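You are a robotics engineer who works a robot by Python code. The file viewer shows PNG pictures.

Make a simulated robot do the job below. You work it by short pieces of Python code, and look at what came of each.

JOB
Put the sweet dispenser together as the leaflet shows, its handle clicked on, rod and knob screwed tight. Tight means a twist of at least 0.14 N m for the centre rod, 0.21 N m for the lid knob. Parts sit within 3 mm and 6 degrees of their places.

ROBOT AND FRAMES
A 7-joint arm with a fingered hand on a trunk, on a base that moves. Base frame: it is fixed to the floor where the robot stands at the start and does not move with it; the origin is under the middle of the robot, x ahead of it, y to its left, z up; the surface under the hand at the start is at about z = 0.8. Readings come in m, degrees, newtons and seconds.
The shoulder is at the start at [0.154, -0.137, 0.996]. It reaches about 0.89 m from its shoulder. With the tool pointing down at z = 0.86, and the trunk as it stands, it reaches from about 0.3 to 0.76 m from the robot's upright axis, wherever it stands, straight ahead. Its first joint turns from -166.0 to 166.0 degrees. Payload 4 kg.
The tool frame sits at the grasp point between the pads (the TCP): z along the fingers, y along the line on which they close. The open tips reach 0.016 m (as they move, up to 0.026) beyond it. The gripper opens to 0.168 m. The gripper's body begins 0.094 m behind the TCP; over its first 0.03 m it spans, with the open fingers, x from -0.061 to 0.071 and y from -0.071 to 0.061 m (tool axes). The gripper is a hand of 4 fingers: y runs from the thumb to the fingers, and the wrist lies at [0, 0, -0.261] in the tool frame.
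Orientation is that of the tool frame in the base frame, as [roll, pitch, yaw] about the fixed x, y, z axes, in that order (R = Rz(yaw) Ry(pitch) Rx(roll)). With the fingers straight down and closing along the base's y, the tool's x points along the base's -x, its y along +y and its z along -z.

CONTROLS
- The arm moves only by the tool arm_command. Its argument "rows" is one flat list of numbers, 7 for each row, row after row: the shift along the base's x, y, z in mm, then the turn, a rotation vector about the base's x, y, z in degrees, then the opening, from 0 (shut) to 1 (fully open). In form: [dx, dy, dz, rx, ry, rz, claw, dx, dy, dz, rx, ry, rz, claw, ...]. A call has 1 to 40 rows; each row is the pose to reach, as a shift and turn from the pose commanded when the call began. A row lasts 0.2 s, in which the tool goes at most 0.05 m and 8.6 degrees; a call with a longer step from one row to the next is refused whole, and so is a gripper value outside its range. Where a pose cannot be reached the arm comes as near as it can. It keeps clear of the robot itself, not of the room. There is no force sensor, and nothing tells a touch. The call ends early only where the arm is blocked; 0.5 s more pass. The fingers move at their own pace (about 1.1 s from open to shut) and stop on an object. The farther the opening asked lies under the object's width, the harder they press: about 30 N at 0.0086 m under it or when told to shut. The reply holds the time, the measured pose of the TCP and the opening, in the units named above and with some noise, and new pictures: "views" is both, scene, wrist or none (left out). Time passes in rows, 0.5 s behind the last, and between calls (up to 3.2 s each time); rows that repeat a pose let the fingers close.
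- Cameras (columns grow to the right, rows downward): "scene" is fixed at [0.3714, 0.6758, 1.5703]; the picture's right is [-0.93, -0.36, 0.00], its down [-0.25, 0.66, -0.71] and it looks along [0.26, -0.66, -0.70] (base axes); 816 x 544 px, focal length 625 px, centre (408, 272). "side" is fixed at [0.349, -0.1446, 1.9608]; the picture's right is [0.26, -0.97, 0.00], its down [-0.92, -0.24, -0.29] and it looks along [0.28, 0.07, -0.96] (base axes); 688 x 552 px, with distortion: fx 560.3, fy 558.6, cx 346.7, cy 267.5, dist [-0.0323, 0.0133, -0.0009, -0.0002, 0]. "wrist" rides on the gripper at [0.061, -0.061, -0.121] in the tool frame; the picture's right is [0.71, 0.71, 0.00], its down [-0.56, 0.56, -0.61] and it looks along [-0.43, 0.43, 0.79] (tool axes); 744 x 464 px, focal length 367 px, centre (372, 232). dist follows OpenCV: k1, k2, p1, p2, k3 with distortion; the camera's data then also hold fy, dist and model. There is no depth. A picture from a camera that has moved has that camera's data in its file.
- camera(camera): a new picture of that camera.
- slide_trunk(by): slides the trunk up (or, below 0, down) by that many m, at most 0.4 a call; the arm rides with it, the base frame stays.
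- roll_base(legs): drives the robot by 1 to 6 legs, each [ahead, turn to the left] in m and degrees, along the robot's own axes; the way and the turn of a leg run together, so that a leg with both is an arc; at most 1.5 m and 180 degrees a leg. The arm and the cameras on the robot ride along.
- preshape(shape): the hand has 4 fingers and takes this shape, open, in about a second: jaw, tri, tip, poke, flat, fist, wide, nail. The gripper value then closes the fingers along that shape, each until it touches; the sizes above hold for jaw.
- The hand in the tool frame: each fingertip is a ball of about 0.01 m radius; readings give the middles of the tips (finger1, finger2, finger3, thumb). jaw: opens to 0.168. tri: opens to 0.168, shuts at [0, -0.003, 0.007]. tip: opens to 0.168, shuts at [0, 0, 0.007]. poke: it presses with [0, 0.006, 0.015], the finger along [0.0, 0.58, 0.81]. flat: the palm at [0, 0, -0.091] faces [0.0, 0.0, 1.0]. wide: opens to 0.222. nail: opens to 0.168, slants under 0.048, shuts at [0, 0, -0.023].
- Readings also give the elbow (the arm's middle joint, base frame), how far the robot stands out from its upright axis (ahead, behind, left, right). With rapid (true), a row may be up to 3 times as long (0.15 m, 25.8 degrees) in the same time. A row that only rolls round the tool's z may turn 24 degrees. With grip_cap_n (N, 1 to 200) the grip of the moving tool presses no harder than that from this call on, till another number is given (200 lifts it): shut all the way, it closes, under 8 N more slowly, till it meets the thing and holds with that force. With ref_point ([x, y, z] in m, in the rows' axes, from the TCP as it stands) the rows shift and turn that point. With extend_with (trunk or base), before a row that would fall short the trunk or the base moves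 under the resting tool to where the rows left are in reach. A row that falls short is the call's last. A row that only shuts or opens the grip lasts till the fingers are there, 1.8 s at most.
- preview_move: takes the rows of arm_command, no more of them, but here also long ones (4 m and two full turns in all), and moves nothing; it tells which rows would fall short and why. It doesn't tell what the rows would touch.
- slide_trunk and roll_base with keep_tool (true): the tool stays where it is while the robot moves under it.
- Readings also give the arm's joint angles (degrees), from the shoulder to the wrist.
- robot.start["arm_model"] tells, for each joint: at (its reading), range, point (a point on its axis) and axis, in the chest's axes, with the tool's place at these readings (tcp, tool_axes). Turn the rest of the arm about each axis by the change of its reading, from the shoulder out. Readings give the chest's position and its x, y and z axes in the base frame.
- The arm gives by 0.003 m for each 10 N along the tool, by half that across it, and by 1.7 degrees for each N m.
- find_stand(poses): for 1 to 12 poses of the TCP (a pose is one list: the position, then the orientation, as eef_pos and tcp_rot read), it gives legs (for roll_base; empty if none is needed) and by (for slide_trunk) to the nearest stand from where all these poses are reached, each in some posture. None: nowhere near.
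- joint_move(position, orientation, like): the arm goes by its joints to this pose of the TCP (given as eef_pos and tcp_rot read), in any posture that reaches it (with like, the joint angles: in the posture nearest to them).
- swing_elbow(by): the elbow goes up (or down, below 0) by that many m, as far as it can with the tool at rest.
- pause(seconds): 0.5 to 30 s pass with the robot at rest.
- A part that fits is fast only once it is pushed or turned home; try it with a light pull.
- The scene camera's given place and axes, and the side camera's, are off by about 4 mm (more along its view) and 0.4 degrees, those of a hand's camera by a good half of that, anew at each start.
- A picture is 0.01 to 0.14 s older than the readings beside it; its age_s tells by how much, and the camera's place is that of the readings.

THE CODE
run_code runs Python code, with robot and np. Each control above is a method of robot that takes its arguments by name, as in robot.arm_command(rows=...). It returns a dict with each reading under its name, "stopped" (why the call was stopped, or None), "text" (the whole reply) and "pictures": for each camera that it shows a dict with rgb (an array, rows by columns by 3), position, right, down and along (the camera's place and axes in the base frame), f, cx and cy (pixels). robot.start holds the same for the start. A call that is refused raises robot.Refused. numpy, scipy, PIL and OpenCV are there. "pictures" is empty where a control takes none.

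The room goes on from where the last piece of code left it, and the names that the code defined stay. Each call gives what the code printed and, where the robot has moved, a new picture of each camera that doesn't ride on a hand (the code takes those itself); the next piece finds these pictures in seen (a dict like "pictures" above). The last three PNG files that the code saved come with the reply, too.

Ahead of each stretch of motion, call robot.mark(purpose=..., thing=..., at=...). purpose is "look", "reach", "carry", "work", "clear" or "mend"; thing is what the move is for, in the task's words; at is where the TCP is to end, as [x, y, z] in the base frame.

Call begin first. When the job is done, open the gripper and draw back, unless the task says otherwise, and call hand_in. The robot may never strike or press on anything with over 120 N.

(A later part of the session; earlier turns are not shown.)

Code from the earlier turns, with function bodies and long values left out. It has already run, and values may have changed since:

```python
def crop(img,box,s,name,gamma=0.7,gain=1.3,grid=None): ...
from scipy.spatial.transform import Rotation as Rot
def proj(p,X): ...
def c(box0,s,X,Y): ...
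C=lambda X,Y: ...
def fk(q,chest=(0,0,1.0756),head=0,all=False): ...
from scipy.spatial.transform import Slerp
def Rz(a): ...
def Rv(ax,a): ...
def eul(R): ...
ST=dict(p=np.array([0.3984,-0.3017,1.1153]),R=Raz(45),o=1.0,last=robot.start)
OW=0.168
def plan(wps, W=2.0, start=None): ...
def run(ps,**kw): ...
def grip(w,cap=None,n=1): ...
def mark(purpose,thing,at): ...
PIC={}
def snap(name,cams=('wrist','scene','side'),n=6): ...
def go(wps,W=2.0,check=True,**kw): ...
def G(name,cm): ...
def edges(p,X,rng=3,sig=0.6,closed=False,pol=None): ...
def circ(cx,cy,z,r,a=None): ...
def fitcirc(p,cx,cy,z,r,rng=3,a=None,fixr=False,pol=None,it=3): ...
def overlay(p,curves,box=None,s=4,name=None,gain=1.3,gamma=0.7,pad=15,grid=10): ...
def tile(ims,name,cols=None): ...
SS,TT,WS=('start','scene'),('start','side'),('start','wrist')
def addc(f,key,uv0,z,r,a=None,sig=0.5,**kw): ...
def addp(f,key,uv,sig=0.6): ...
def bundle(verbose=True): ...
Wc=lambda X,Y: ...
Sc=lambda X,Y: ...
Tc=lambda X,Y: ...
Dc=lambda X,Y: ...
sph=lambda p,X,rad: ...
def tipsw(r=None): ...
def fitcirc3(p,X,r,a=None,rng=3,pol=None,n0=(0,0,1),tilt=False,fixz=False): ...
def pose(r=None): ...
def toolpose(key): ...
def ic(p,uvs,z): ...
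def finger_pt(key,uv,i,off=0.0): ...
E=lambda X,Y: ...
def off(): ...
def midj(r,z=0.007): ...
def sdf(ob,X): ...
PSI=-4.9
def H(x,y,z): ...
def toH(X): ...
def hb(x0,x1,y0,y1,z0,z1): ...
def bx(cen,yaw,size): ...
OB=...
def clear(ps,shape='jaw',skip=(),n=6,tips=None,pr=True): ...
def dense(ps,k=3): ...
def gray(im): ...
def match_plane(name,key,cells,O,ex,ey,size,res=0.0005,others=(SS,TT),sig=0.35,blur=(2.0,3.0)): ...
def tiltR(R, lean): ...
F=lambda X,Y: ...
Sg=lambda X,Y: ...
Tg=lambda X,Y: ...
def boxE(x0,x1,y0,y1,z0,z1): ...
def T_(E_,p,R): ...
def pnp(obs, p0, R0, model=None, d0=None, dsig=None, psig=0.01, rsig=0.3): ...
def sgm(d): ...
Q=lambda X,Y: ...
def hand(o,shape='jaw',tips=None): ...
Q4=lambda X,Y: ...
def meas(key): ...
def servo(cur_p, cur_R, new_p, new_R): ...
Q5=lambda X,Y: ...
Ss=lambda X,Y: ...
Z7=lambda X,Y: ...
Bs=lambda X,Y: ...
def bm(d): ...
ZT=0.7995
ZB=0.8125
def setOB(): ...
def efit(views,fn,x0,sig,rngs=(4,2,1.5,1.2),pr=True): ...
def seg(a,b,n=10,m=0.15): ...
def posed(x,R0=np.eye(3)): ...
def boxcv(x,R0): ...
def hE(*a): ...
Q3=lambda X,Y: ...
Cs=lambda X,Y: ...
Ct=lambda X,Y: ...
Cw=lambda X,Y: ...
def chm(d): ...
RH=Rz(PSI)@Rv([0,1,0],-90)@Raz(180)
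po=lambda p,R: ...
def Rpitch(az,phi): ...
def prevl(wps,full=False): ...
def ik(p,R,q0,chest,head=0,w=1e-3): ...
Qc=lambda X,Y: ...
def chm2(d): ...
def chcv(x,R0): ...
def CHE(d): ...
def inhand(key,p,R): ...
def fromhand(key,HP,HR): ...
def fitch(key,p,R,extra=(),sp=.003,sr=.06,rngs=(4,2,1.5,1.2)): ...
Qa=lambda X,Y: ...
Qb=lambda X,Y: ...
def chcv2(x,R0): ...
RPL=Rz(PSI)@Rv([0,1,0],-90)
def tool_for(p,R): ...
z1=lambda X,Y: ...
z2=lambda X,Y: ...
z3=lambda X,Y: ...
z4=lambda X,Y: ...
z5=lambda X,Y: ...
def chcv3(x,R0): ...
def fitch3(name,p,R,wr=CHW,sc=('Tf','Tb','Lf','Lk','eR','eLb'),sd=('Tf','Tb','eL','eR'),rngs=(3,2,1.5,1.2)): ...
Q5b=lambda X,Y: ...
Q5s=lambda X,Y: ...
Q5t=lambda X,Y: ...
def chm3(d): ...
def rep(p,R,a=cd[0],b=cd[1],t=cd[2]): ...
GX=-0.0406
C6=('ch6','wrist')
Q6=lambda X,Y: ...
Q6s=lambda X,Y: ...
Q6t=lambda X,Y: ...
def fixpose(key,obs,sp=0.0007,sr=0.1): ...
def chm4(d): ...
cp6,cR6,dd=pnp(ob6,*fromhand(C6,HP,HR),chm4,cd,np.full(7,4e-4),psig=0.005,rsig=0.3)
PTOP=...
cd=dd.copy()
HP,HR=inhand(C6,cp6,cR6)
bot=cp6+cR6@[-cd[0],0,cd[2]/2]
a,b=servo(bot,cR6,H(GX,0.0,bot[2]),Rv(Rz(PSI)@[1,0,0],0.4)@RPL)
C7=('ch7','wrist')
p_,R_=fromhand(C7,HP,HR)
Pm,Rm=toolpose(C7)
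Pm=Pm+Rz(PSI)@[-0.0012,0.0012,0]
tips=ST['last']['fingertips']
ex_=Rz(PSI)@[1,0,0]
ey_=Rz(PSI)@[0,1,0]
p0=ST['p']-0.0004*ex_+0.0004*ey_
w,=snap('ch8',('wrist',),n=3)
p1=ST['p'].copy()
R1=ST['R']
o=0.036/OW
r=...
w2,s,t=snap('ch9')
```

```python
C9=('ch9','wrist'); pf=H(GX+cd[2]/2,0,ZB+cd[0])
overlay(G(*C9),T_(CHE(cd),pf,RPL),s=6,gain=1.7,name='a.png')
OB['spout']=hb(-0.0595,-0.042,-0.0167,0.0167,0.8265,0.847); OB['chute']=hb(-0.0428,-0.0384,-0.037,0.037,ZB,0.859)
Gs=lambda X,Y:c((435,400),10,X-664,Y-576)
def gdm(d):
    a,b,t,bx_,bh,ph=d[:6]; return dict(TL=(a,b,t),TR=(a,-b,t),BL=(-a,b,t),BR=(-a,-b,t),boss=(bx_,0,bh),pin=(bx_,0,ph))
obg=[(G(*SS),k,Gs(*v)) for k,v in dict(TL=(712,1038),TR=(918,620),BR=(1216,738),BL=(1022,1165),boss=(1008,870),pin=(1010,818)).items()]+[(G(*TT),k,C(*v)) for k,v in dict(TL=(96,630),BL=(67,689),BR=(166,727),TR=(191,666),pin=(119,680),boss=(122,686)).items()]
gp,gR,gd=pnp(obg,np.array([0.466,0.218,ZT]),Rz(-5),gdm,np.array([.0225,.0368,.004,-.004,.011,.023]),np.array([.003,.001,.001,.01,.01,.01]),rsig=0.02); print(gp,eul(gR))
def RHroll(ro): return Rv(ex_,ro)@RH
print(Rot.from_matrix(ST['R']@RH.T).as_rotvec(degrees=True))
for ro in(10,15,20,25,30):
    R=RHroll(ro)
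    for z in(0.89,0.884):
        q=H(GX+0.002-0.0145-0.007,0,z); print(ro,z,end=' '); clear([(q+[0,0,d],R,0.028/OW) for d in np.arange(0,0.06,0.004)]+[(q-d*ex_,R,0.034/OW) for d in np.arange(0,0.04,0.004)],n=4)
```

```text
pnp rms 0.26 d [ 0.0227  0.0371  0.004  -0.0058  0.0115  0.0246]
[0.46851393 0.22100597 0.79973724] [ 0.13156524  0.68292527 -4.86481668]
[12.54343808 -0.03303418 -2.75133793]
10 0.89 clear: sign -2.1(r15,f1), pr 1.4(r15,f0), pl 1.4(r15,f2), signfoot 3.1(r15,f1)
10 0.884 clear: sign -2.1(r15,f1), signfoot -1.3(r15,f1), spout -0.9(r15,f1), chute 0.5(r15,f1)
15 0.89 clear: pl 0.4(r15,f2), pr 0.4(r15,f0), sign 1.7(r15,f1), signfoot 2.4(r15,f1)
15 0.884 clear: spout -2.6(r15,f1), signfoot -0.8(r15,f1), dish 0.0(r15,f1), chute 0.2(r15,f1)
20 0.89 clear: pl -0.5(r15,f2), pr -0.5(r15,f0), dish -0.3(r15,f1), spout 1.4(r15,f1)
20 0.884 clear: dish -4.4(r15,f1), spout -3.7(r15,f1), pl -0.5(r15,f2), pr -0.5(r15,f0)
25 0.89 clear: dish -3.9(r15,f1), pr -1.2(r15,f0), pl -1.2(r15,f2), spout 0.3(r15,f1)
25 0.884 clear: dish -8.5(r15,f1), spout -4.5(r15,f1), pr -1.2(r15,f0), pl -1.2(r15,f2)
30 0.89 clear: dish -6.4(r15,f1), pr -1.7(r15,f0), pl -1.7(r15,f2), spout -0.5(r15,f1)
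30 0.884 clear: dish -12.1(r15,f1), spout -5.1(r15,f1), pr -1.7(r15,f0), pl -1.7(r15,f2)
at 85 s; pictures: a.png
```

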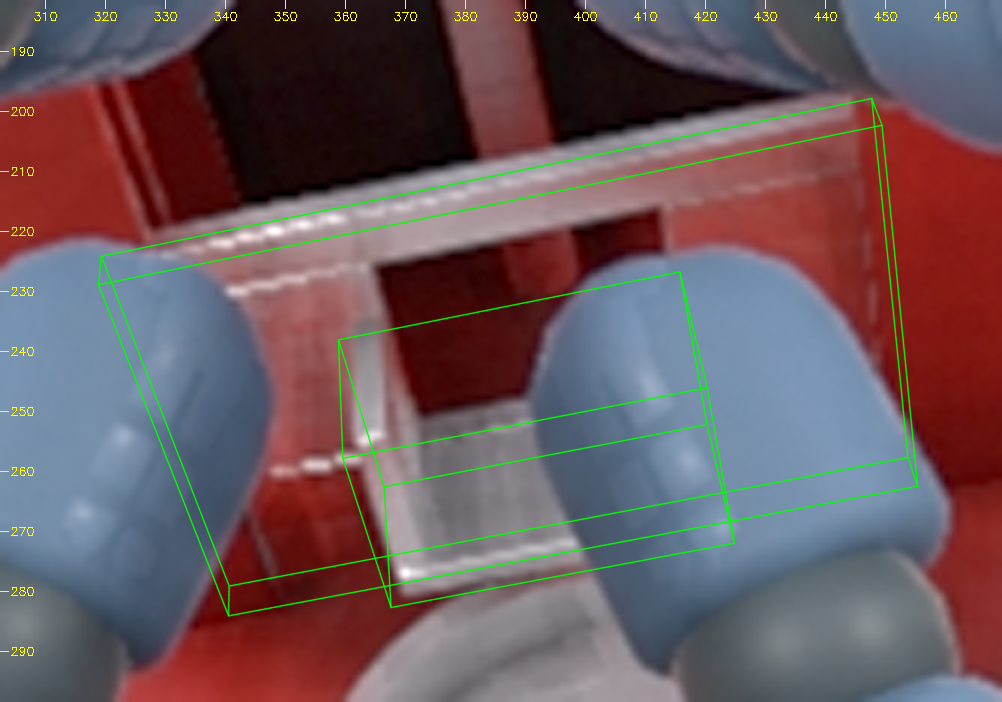

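```python
ZB=0.8132; setOB(); OB['sign']=bx([0.4604,-0.1772,0.8365],PSI,[0.0038,0.0396,0.0475])
gyaw=eul(gR)[2]; bc=gp+gR@[gd[3],0,0]
RG=Rz(gyaw)@RPL.T@RHroll(12.5); print(RG.round(2))
gg=np.array([bc[0],bc[1],0.8215]); p0=ST['p'].copy(); R0=ST['R']
sl=Slerp([0,1],Rot.from_matrix([R0,RG]))
wp=[(p0-0.012*ex_+[0,0.006,0.04],None,None,0.5),([0.45,0.02,0.97],sl(0.5).as_matrix(),0.05),(gg+[0,0,0.09],RG,0.056),(gg+[0,0,0.035],None,None,0.6)]
cl=clear(dense(plan(wp)))
mark('reach','coin plate',gg)
if cl[0][1][0]>0.002:
    r=go(wp)
    w,=snap('g1',('wrist',))
    crop(w['rgb'],(270,70,470,230),6,'a.png',grid=10,gain=1.4)
```

```text
[[ 0.46 -0.89  0.  ]
 [-0.89 -0.46  0.  ]
 [-0.   -0.   -1.  ]]
clear: sign 12.3(r0,f1), dish 24.7(r0,f1), spout 26.0(r0,f1), pl 27.4(r0,f2), plate 27.6(r0,f1), signfoot 29.4(r0,f1)
would fall short: row 5, 6, 7, 8, 9, 10, 11, 12, 13, 14, 15, 16, 17, 18 (row 5: joint 4, 5 at its end (1 is at the shoulder); short by 0.007 m and 2.0 degrees; another posture of the arm reaches the last pose; with extend_with the robot looks for a place from which the rows are in reach)
fingertips at the last pose, as now bent (base frame): [[0.475, 0.198, 0.849], [0.437, 0.209, 0.849], [0.45, 0.246, 0.849], [0.485, 0.234, 0.85]]
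Traceback (most recent call last):
  File "code62", line 11, in <module>
    r=go(wp)
  File "code7", line 10, in go
    if 'would fall short' in t: print(t); raise RuntimeError('short')
                                          ^^^^^^^^^^^^^^^^^^^^^^^^^^^
RuntimeError: short
at 85 s; pictures: scene, side
```

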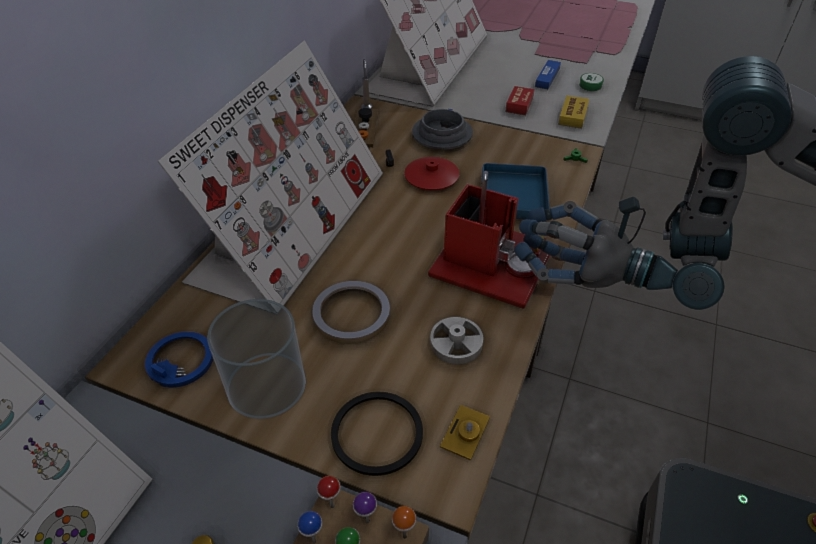

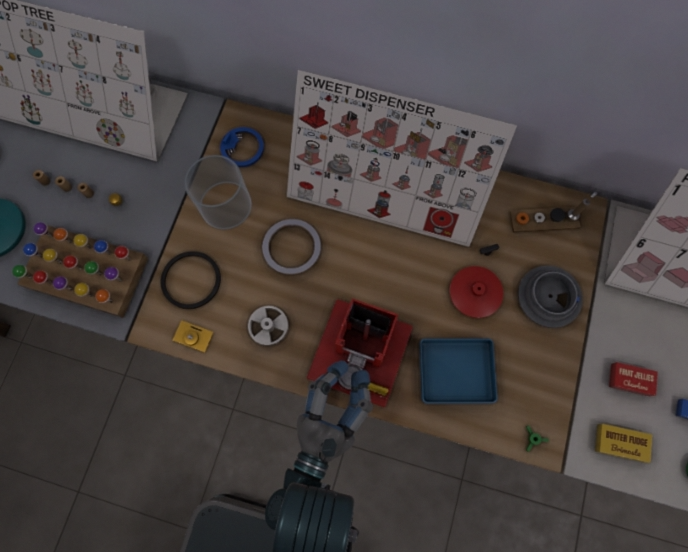

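```python
cands=[]
for yaw in(0,15,30):
  for mid,f in(([0.46,-0.09,0.97],0.3),([0.47,-0.05,1.0],0.45),([0.46,-0.11,0.95],0.5),([0.47,0.02,0.97],0.4)):
    wp=[(p0-0.008*ex_+[0,0.003,0.035],None,None,0.5),(mid,Rz(yaw)@sl(f).as_matrix(),0.045),(gg+[0,0,0.09],RG,0.056),(gg+[0,0,0.035],None,None,0.6)]
    n,t=prevl(wp); cl=clear(dense(plan(wp)),pr=False)
    print(yaw,mid,f,n,t[:110],cl[0][0],round(cl[0][1][0]*1000,1)); cands.append(wp)
```

```text
0 [0.46, -0.09, 0.97] 0.3 16 would fall short: row 4, 5, 6, 7, 8, 9, 10, 11, 12, 13, 14, 15, 16 (row 4: joint 4, 5 at its end (1 is at the  sign 12.2
0 [0.47, -0.05, 1.0] 0.45 16 would fall short: row 4, 5, 6, 7, 8, 9, 10, 11, 12, 13, 14, 15, 16 (row 4: joint 4, 5 at its end (1 is at the  sign 12.2
0 [0.46, -0.11, 0.95] 0.5 18 would fall short: row 5, 6, 7, 8, 9, 10, 11, 12, 13, 14, 15, 16, 17, 18 (row 5: joint 4, 5 at its end (1 is at sign 12.2
0 [0.47, 0.02, 0.97] 0.4 16 would fall short: row 4, 5, 6, 7, 8, 9, 10, 11, 12, 13, 14, 15, 16 (row 4: joint 4, 5 at its end (1 is at the  sign 12.2
15 [0.46, -0.09, 0.97] 0.3 16 would fall short: row 4, 5, 6, 7, 8, 9, 10, 11, 12, 13, 14, 15, 16 (row 4: joint 4 at its end (1 is at the sho sign 12.2
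15 [0.47, -0.05, 1.0] 0.45 17 would fall short: row 4, 5, 6, 7, 8, 9, 10, 11, 12, 13, 14, 15, 16, 17 (row 4: joint 4, 5 at its end (1 is at  sign 12.2
15 [0.46, -0.11, 0.95] 0.5 18 would fall short: row 5, 6, 7, 8, 9, 10, 11, 12, 13, 14, 15, 16, 17, 18 (row 5: joint 4, 5 at its end (1 is at sign 12.2
15 [0.47, 0.02, 0.97] 0.4 16 would fall short: row 4, 5, 6, 7, 8, 9, 10, 11, 12, 13, 14, 15, 16 (row 4: joint 4, 5 at its end (1 is at the  sign 12.2
30 [0.46, -0.09, 0.97] 0.3 18 every row is in reach sign 12.2
30 [0.47, -0.05, 1.0] 0.45 18 would fall short: row 5, 6, 7, 8, 9, 10, 11, 12, 13, 14, 15, 16, 17, 18 (row 5: joint 4, 5 at its end (1 is at sign 12.2
30 [0.46, -0.11, 0.95] 0.5 19 would fall short: row 5, 6, 7, 8, 9, 10, 11, 12, 13, 14, 15, 16, 17, 18, 19 (row 5: joint 4 at its end (1 is a sign 12.2
30 [0.47, 0.02, 0.97] 0.4 18 would fall short: row 5, 6, 7, 8, 9, 10, 11, 12, 13, 14, 15, 16, 17, 18 (row 5: joint 4, 5 at its end (1 is at sign 12.2
at 85 s; pictures: scene, side
```

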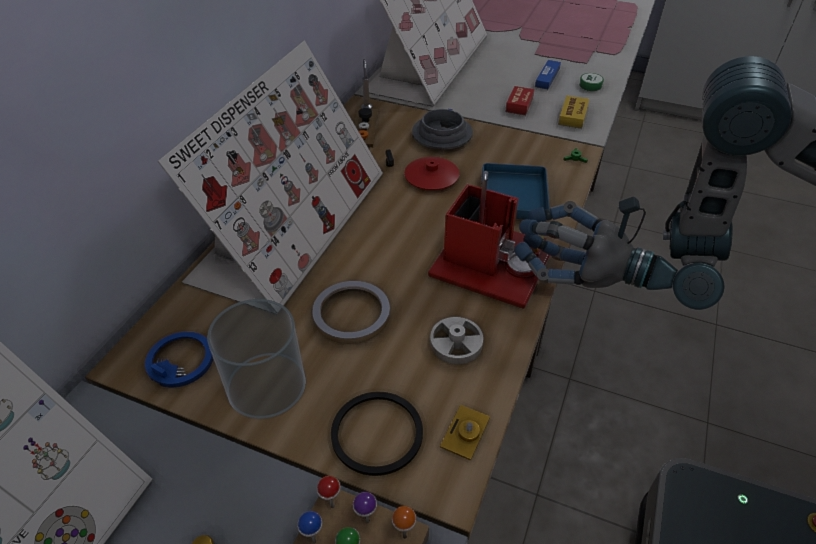

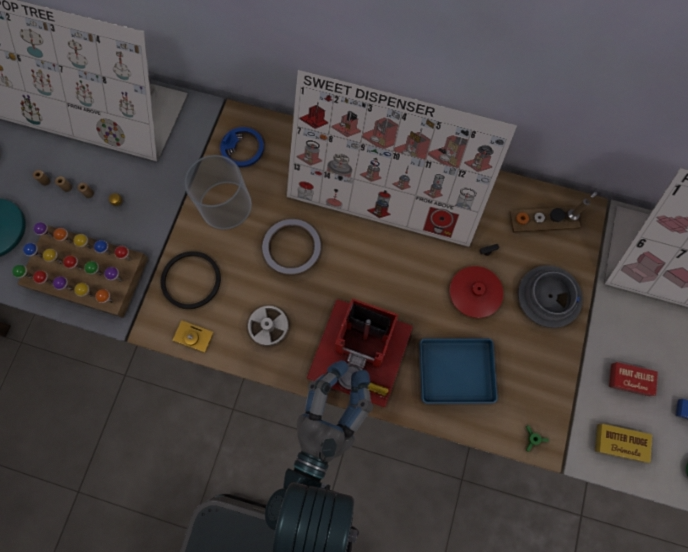

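```python
def chest(): r=ST['last']; ax=r['chest axes'][0]; return np.array(r['chest position']),np.degrees(np.arctan2(ax[1],ax[0]))
def qnow(): return np.array(ST['last']['joint angles'],float)
def jpath(qa,qb,pa,Ra,pb,Rb,n=8,lift=0.0):
    ch,hd=chest(); out=[]
    ea=pa-fk(qa,ch,hd)[0]; eb=pb-fk(qb,ch,hd)[0]
    for s in np.linspace(0,1,n+1)[1:-1]:
        p,R=fk(qa+(qb-qa)*s,ch,hd); out.append((p+ea*(1-s)+eb*s+[0,0,lift*np.sin(np.pi*s)],R))
    return out+[(pb,Rb)]
ch,hd=chest(); print(ch,hd,fk(qnow(),ch,hd)[0],ST['p'])
pa=p0-0.008*ex_+[0,0.003,0.04]; qa,e=ik(pa,R0,qnow(),ch,hd,w=0.02); print(qa,e)
pb=gg+[0,0,0.09]; qb,e=ik(pb,RG,np.array([25,-60,45,65,0,65,140.]),ch,hd,w=0.02); print(qb,e)
jp=jpath(qa,qb,pa,R0,pb,RG); print([p.round(3).tolist() for p,R in jp])
wp=[(pa,None,None,0.5)]+[(p,R,0.036+0.02*(i+1)/8) for i,(p,R) in enumerate(jp)]+[(gg+[0,0,0.035],None,None,0.6)]
print(prevl(wp)); clear(dense(plan(wp)));
```

```text
[-1.5850e-01 -2.0000e-04  1.0813e+00] -0.2578292674707128 [ 0.46436812 -0.1183119   0.89381996] [ 0.46416537 -0.11668881  0.89372604]
[  58.9  -62.2   54.2  137.8  -45.2 -104.8  103.5] 0.0
[ 37.6 -78.4  70.2  19.8  26.7  90.  166.2] 0.0
[[0.514, 0.002, 0.895], [0.547, 0.089, 0.852], [0.57, 0.141, 0.815], [0.589, 0.163, 0.796], [0.596, 0.17, 0.8], [0.582, 0.176, 0.825], [0.537, 0.191, 0.864], [0.463, 0.221, 0.912]]
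(22, 'every row is in reach')
clear: table -31.4(r33,f1), wheel -29.0(r35,f1), wl 5.5(r13,f0), pl 5.5(r13,f0), sign 12.2(r0,f1), plate 15.6(r19,f1)
at 85 s; pictures: scene, side
```

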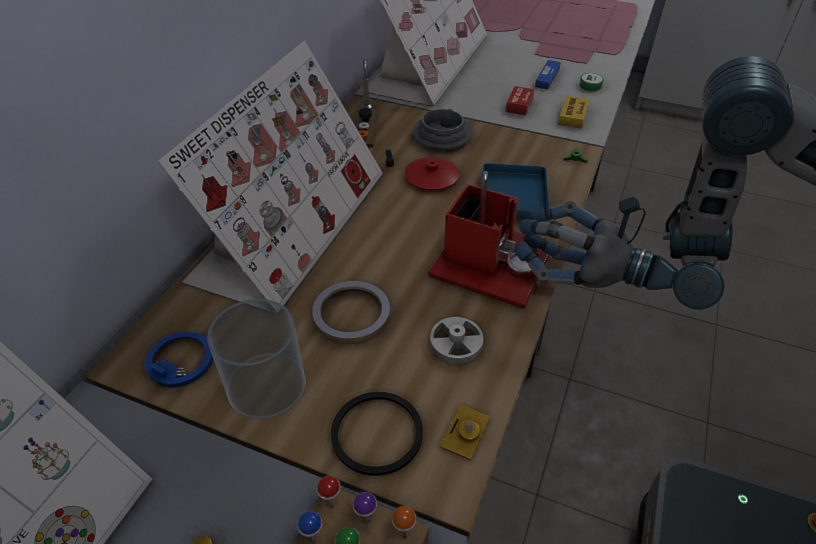

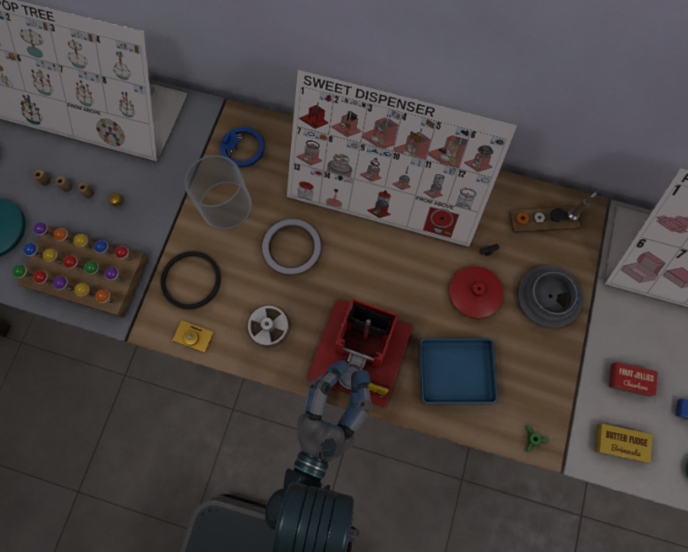

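```python
best=None
for k in(0.3,0.5,0.8):
    w_=[]
    for i,(p,R) in enumerate(jp):
        s=(i+1)/8; lin=pa+(pb-pa)*(1-(1-s)**2); q=lin*(1-k)+p*k; q[2]=pa[2]+(pb[2]-pa[2])*s+0.02*np.sin(np.pi*s); w_.append((q,R,0.036+0.02*s))
    wp=[(pa,None,None,0.5)]+w_+[(gg+[0,0,0.035],None,None,0.6)]
    n,t=prevl(wp); cl=clear(dense(plan(wp)),n=3); print(k,n,t[:150])
    if best is None and 'every' in t and cl[0][1][0]>0.01: best=wp
if best:
    mark('reach','coin plate',gg); r=go(best)
    w,=snap('g1',('wrist',))
    crop(w['rgb'],(270,70,470,230),6,'a.png',grid=10,gain=1.4)
```

```text
clear: sign 12.2(r0,f1), dish 24.8(r0,f1), spout 26.0(r0,f1)
0.3 21 every row is in reach
clear: sign 12.2(r0,f1), wl 21.9(r13,f1), pl 21.9(r13,f1)
0.5 21 every row is in reach
clear: sign 12.2(r0,f1), wl 15.4(r13,f1), pl 15.4(r13,f1)
0.8 21 every row is in reach
t 90.3 pos [0.4622, 0.2239, 0.8556] rot [179.9, 0.1, -62.1] open 0.054 q [-25.1, 4.5, 38.2, 90.0, -0.1, 51.9, 172.6] stopped None err mm [-0.6  2.4 -0.9] deg 0.3
at 90 s; pictures: scene, side, a.png
```

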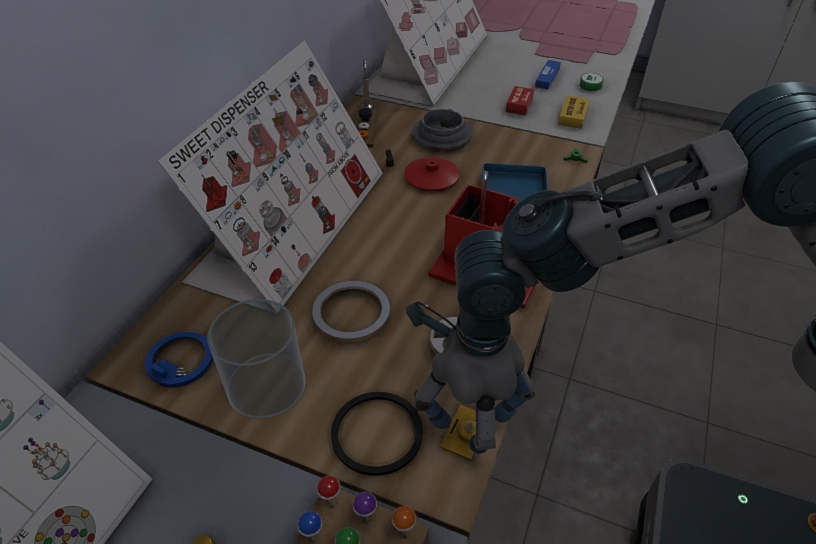

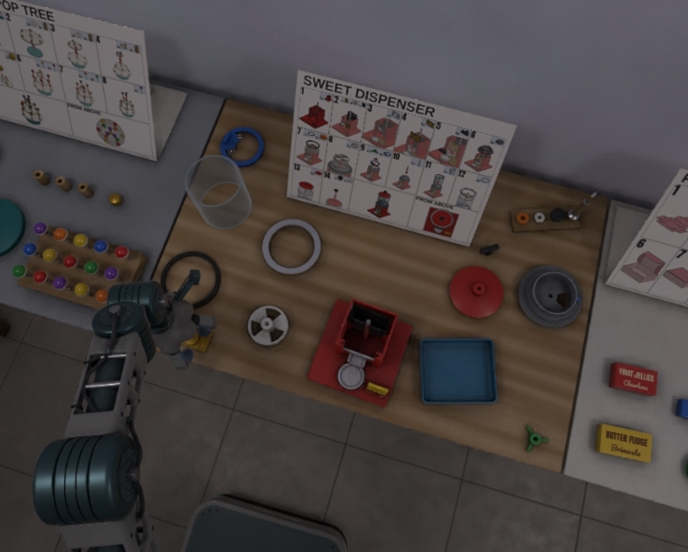

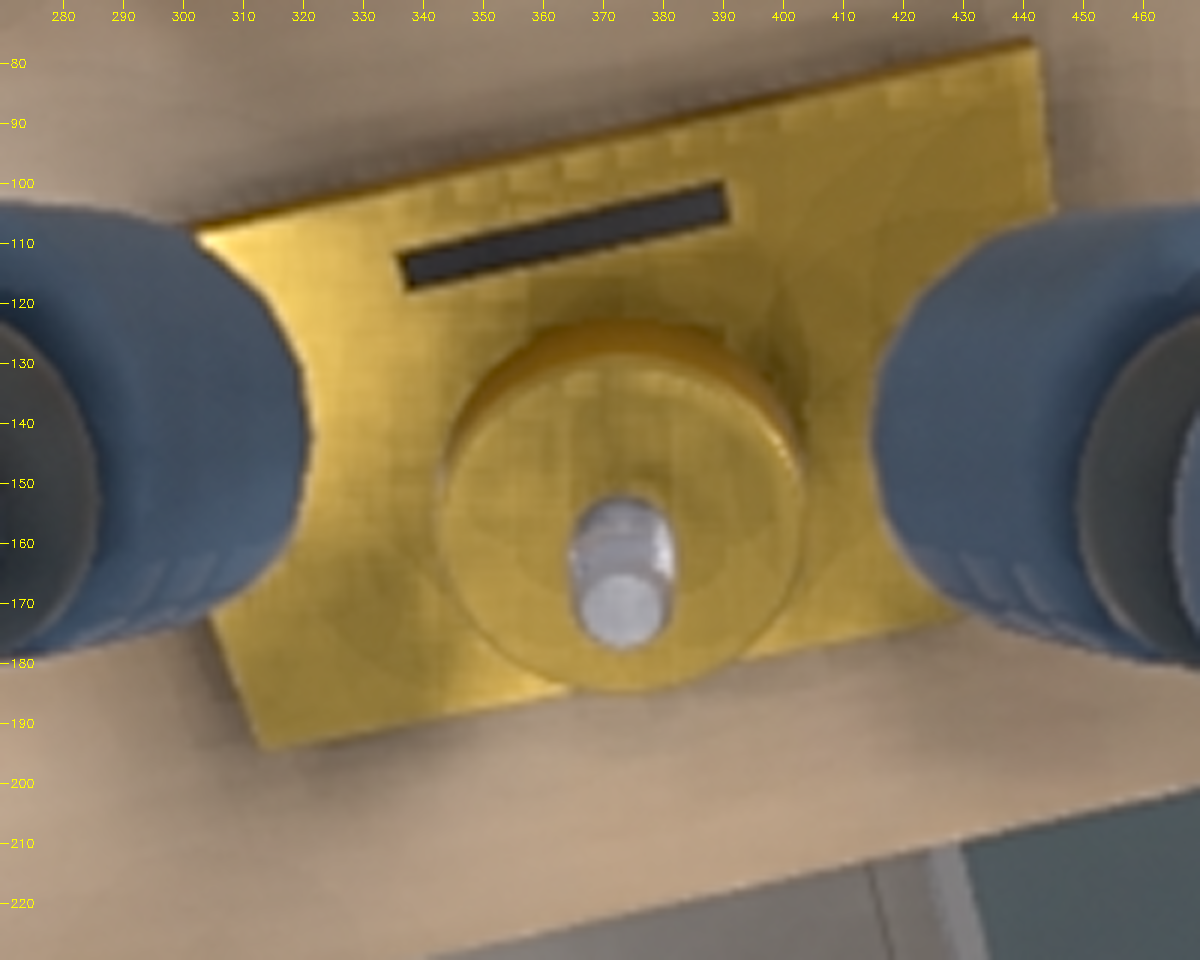

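```python
G1=('g1','wrist'); p=G(*G1)
Xb,rb=ic(p,[Qc(440,510),Qc(804,500),Qc(620,367),Qc(620,692)],0.8112); print(Xb,rb)
def gdm2(d):
    m=gdm(d);a,b,t,bx_,bh,ph,sa,sb,sw=d; m.update(s1=(sa,sw,t),s2=(sa,-sw,t),s3=(sb,-sw,t),s4=(sb,sw,t),TRb=(a,-b,0),mTL=(a,b,t/2),mTR=(a,-b,t/2),mBL=(-a,b,t/2)); return m
obg2=[(p,k,Qc(*v)) for k,v in dict(TR=(1040,51),TRb=(1033,37),BL=(261,752),s1=(396,257),s2=(724,181),s3=(733,220),s4=(407,294),pin=(622,612)).items()]+[(p,'boss',proj(p,Xb))]
obg=[(G(*(SS if o[0]['cam']=='scene' else TT)),o[1],o[2]) for o in obg]
gp,gR,gd=pnp(obg+obg2*2,gp,gR,gdm2,np.r_[gd,0.016,0.0128,0.013],np.array([.002,.0005,.0005,.003,.003,.003,.005,.005,.005]),rsig=0.01); print(gp,eul(gR))
def GE(d):
    a,b,t,bx_,bh,ph,sa,sb,sw=d; A_=np.arange(0,361,10)
    return boxE(-a,a,-b,b,0,t)+[circ(bx_,0,bh,0.0148,A_),circ(bx_,0,ph,0.0033,A_),np.array([(sa,sw,t),(sa,-sw,t),(sb,-sw,t),(sb,sw,t),(sa,sw,t)])]
overlay(p,T_(GE(gd),gp,gR),s=6,name='a.png')
bc=gp+gR@[gd[3],0,0]; Pt,Rt=toolpose(G1); o=ST['p']-Pt; print(o,bc)
gg=np.array([bc[0],bc[1],gp[2]+gd[2]+0.0168])+o*0.8
r=go([(gg+[0,0,0.006],None,0.04,0.35),(gg,None,0.04,0.1)],W=1.5)
r=grip(0,cap=7)
w,=snap('g2',('wrist',)); crop(w['rgb'],(260,100,480,300),5,'b.png',grid=10,gain=1.4); print(toolpose(('g2','wrist'))[0])
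```

```text
[0.46345666 0.22092003 0.8112    ] 0.014600624977146634
pnp rms 0.26 d [ 0.0228  0.0374  0.0038 -0.0054  0.0113  0.024   0.0183  0.0152  0.0131]
[0.46848826 0.22046783 0.79942681] [-0.07846391  0.70668913 -4.66890211]
[ 0.00031792 -0.00224963 -0.00017598] [0.46309328 0.22090843 0.79949357]
t 91.7 pos [0.4632, 0.2204, 0.8194] rot [-180.0, 0.1, -62.1] open 0.0405 q [-25.0, 4.7, 42.6, 90.4, -0.1, 46.9, 172.3] stopped None err mm [-0.1  1.3 -0.5] deg 0.28
t 92.5 pos [0.4642, 0.2212, 0.822] rot [-179.9, 0.1, -62.1] open 0.0255 q [-25.0, 4.7, 42.4, 90.4, -0.2, 47.0, 172.3] stopped None err mm [0.9 2.1 2.1] deg 0.3
tips [[0.0285, -0.0004, 0.0071], [0.0001, 0.0222, 0.0071], [-0.0203, 0.0005, 0.007], [0.0004, -0.0225, 0.0074]]
[0.4630338  0.222191   0.82193765]
at 92 s; pictures: scene, side, a.png, b.png
```

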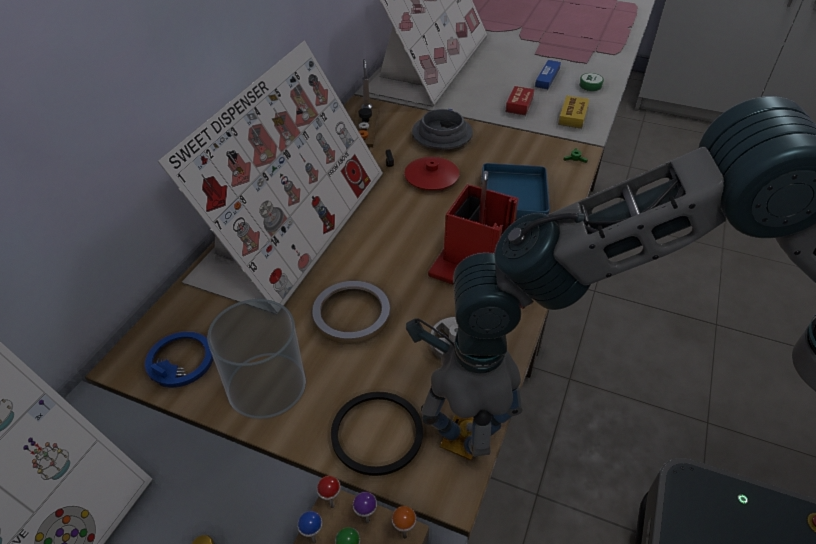

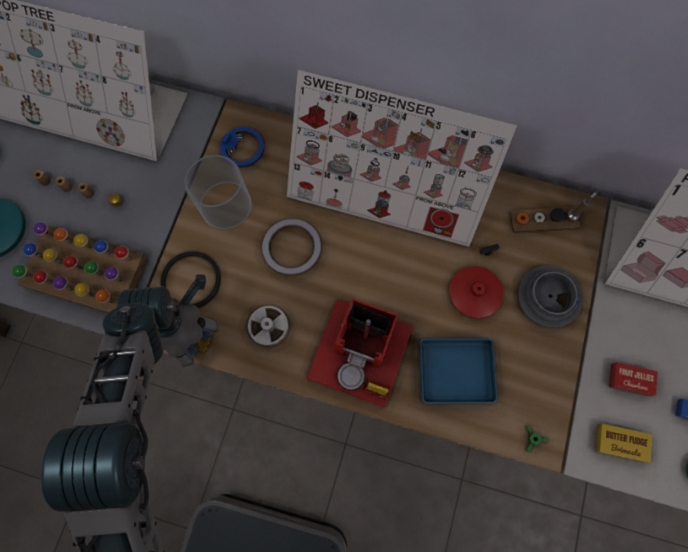

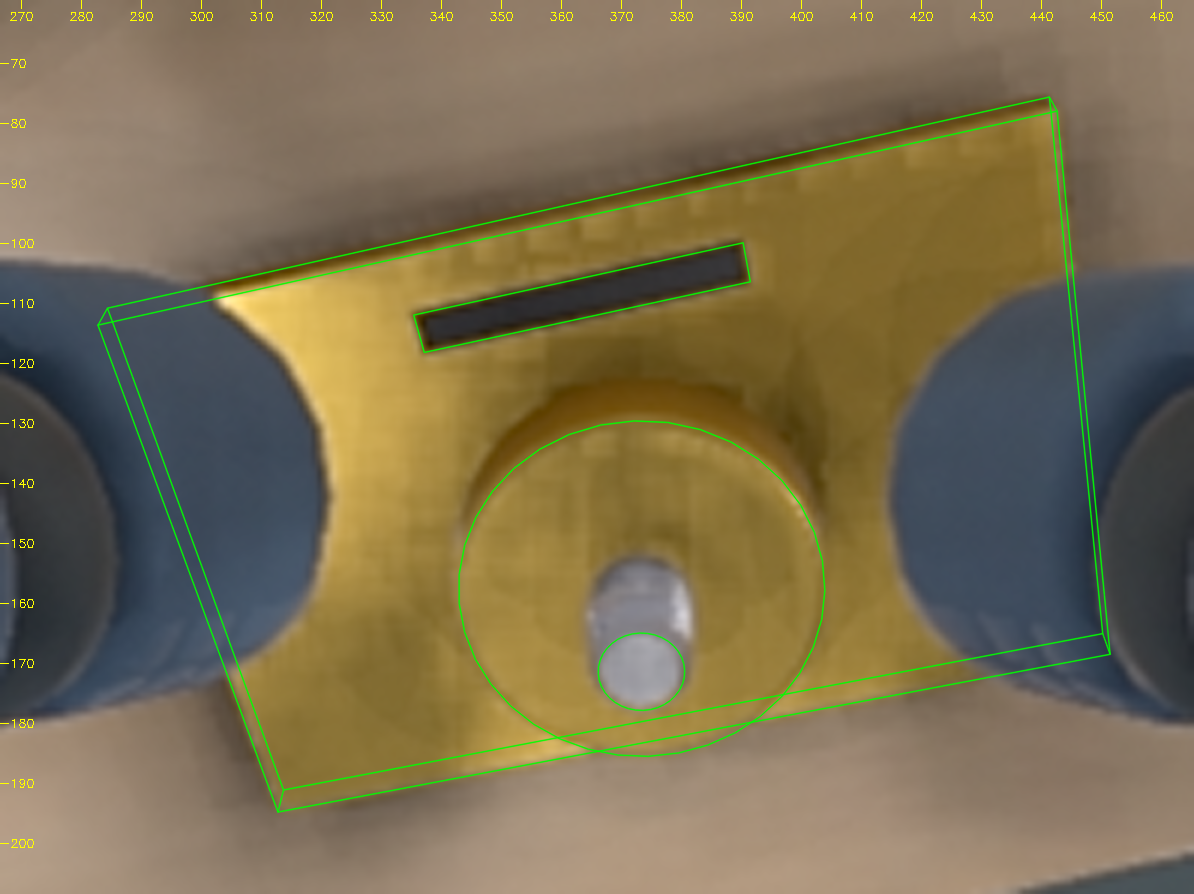

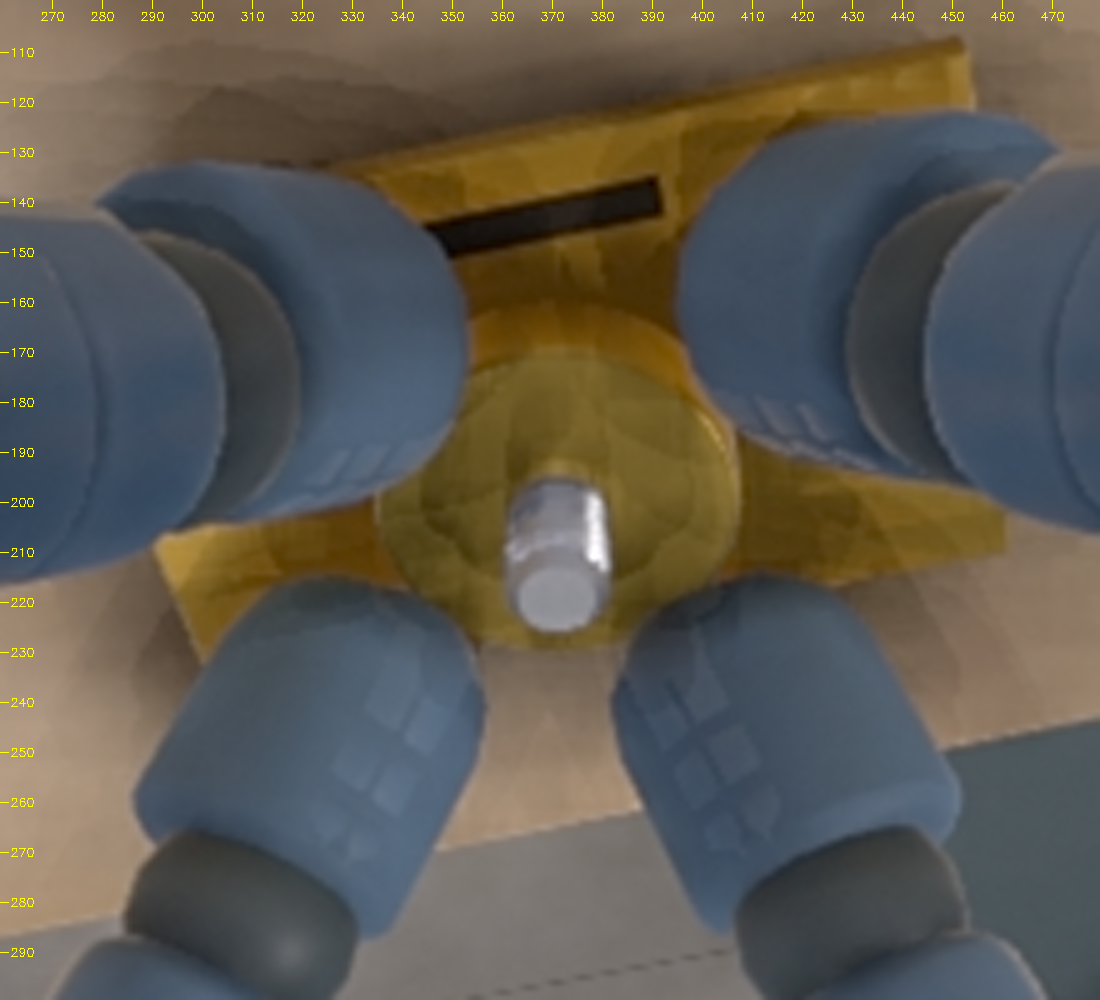

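```python
mark('carry','coin plate',H(-0.06,0,0.90))
p0=ST['p'].copy()
r=run([(p0+[0,0,dz],ST['R'],0) for dz in (0.001,0.002,0.003,0.005,0.010,0.018,0.026)]); print(r['fingertips'])
w,s=snap('g3',('wrist','scene')); crop(w['rgb'],(260,100,480,300),5,'b.png',grid=10,gain=1.4); crop(s['rgb'],(420,380,520,470),9,'a.png')
```

```text
t 94.4 pos [0.4642, 0.2207, 0.8463] rot [179.9, 0.2, -62.2] open 0.01 q [-25.1, 4.8, 39.5, 90.0, -0.1, 50.5, 172.3] stopped None err mm [0.9 1.6 0.4] deg 0.28
[[0.019, -0.0002, 0.0067], [-0.0001, 0.0115, 0.0069], [-0.0136, 0.0002, 0.0071], [-0.0008, -0.0145, 0.0072]]
at 95 s; pictures: scene, side, b.png, a.png
```

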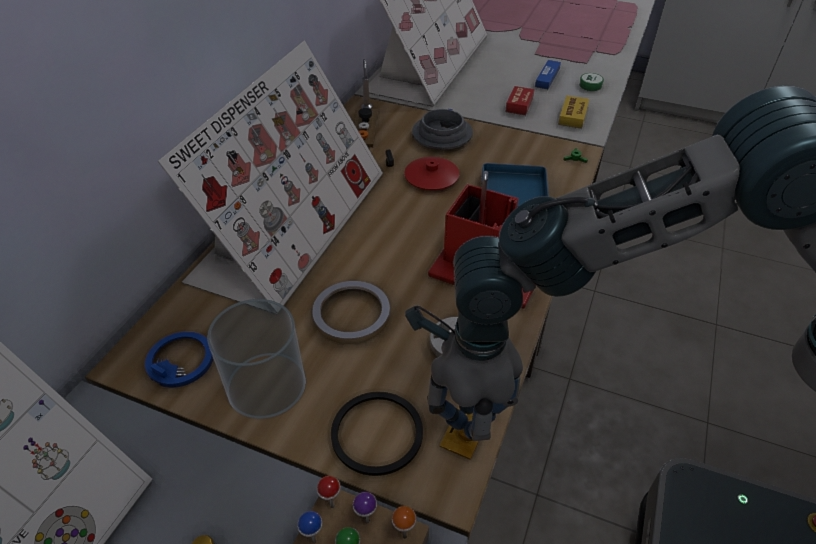

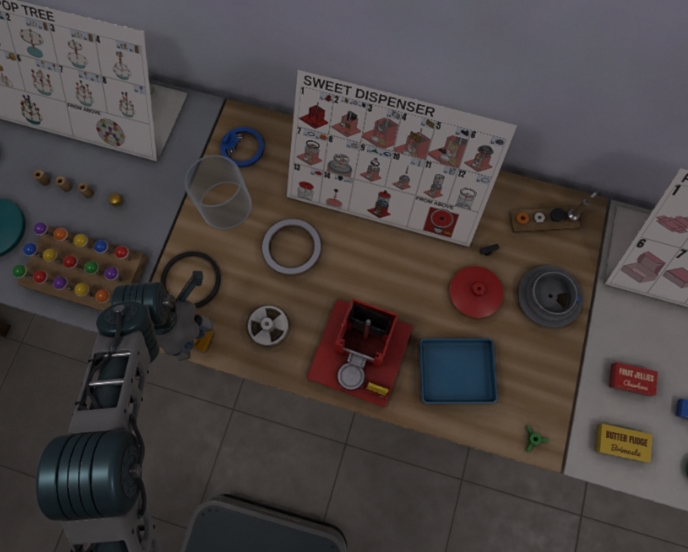

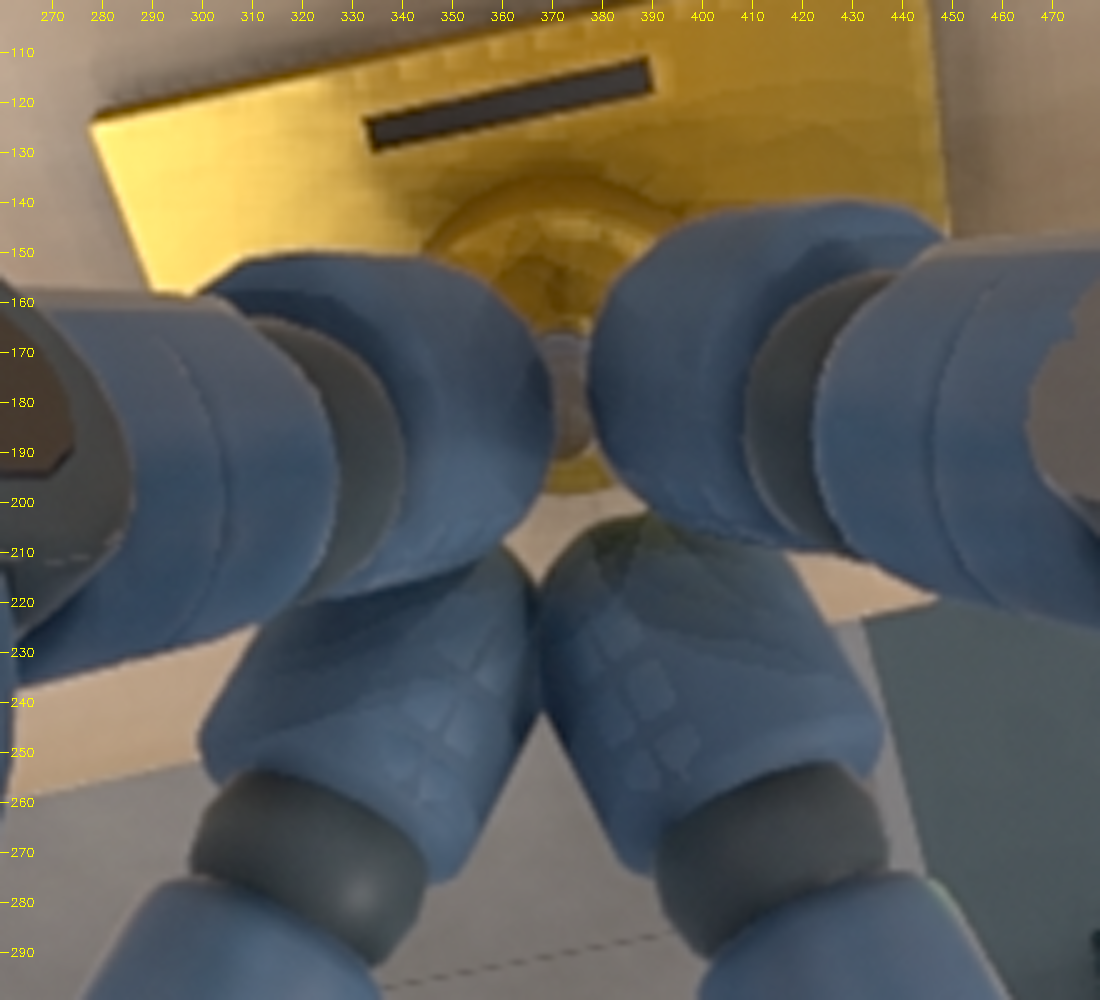

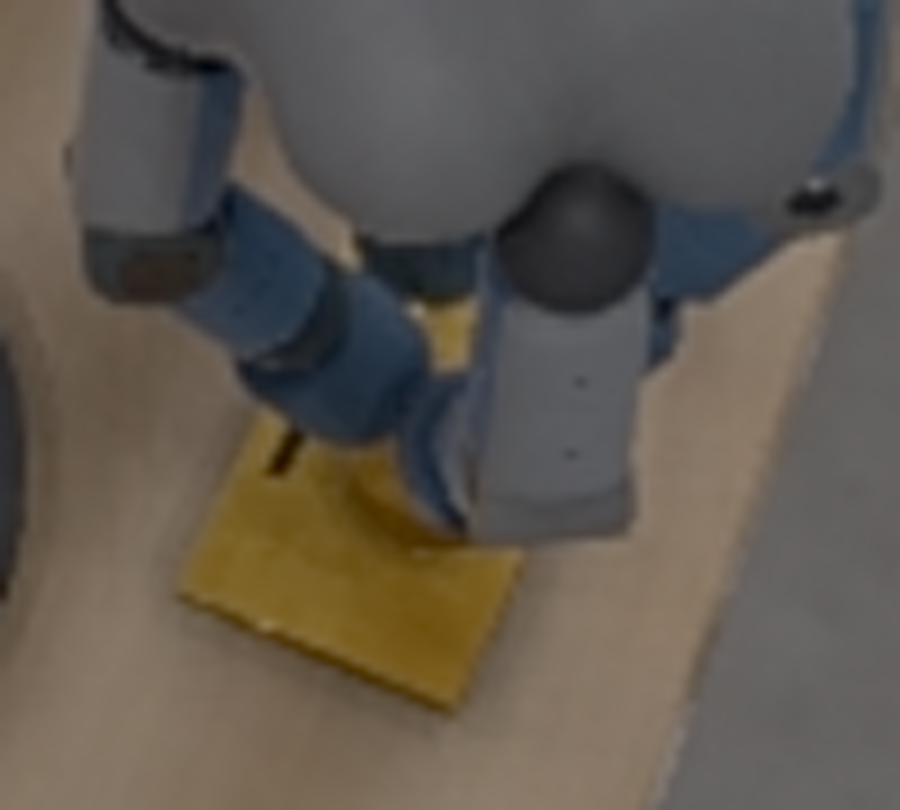

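```python
w,=snap('g4',('wrist',),3); crop(w['rgb'],(260,80,480,300),4,'b.png',grid=10,gain=1.4)
t=robot.preview_move(rows=[0,0,0,0,0,0,0])['text']; print(t)
Pt,Rt=toolpose(('g4','wrist')); print(Pt)
crop(PIC[G1]['rgb'],(355,145,392,185),20,'a.png',gain=1.3)
```

```text
every row is in reach
fingertips at the last pose, as now bent (base frame): [[0.471, 0.204, 0.839], [0.453, 0.215, 0.839], [0.457, 0.231, 0.839], [0.473, 0.225, 0.839]]
[0.4637403  0.22187038 0.84655802]
at 95 s; pictures: scene, side, b.png, a.png
```

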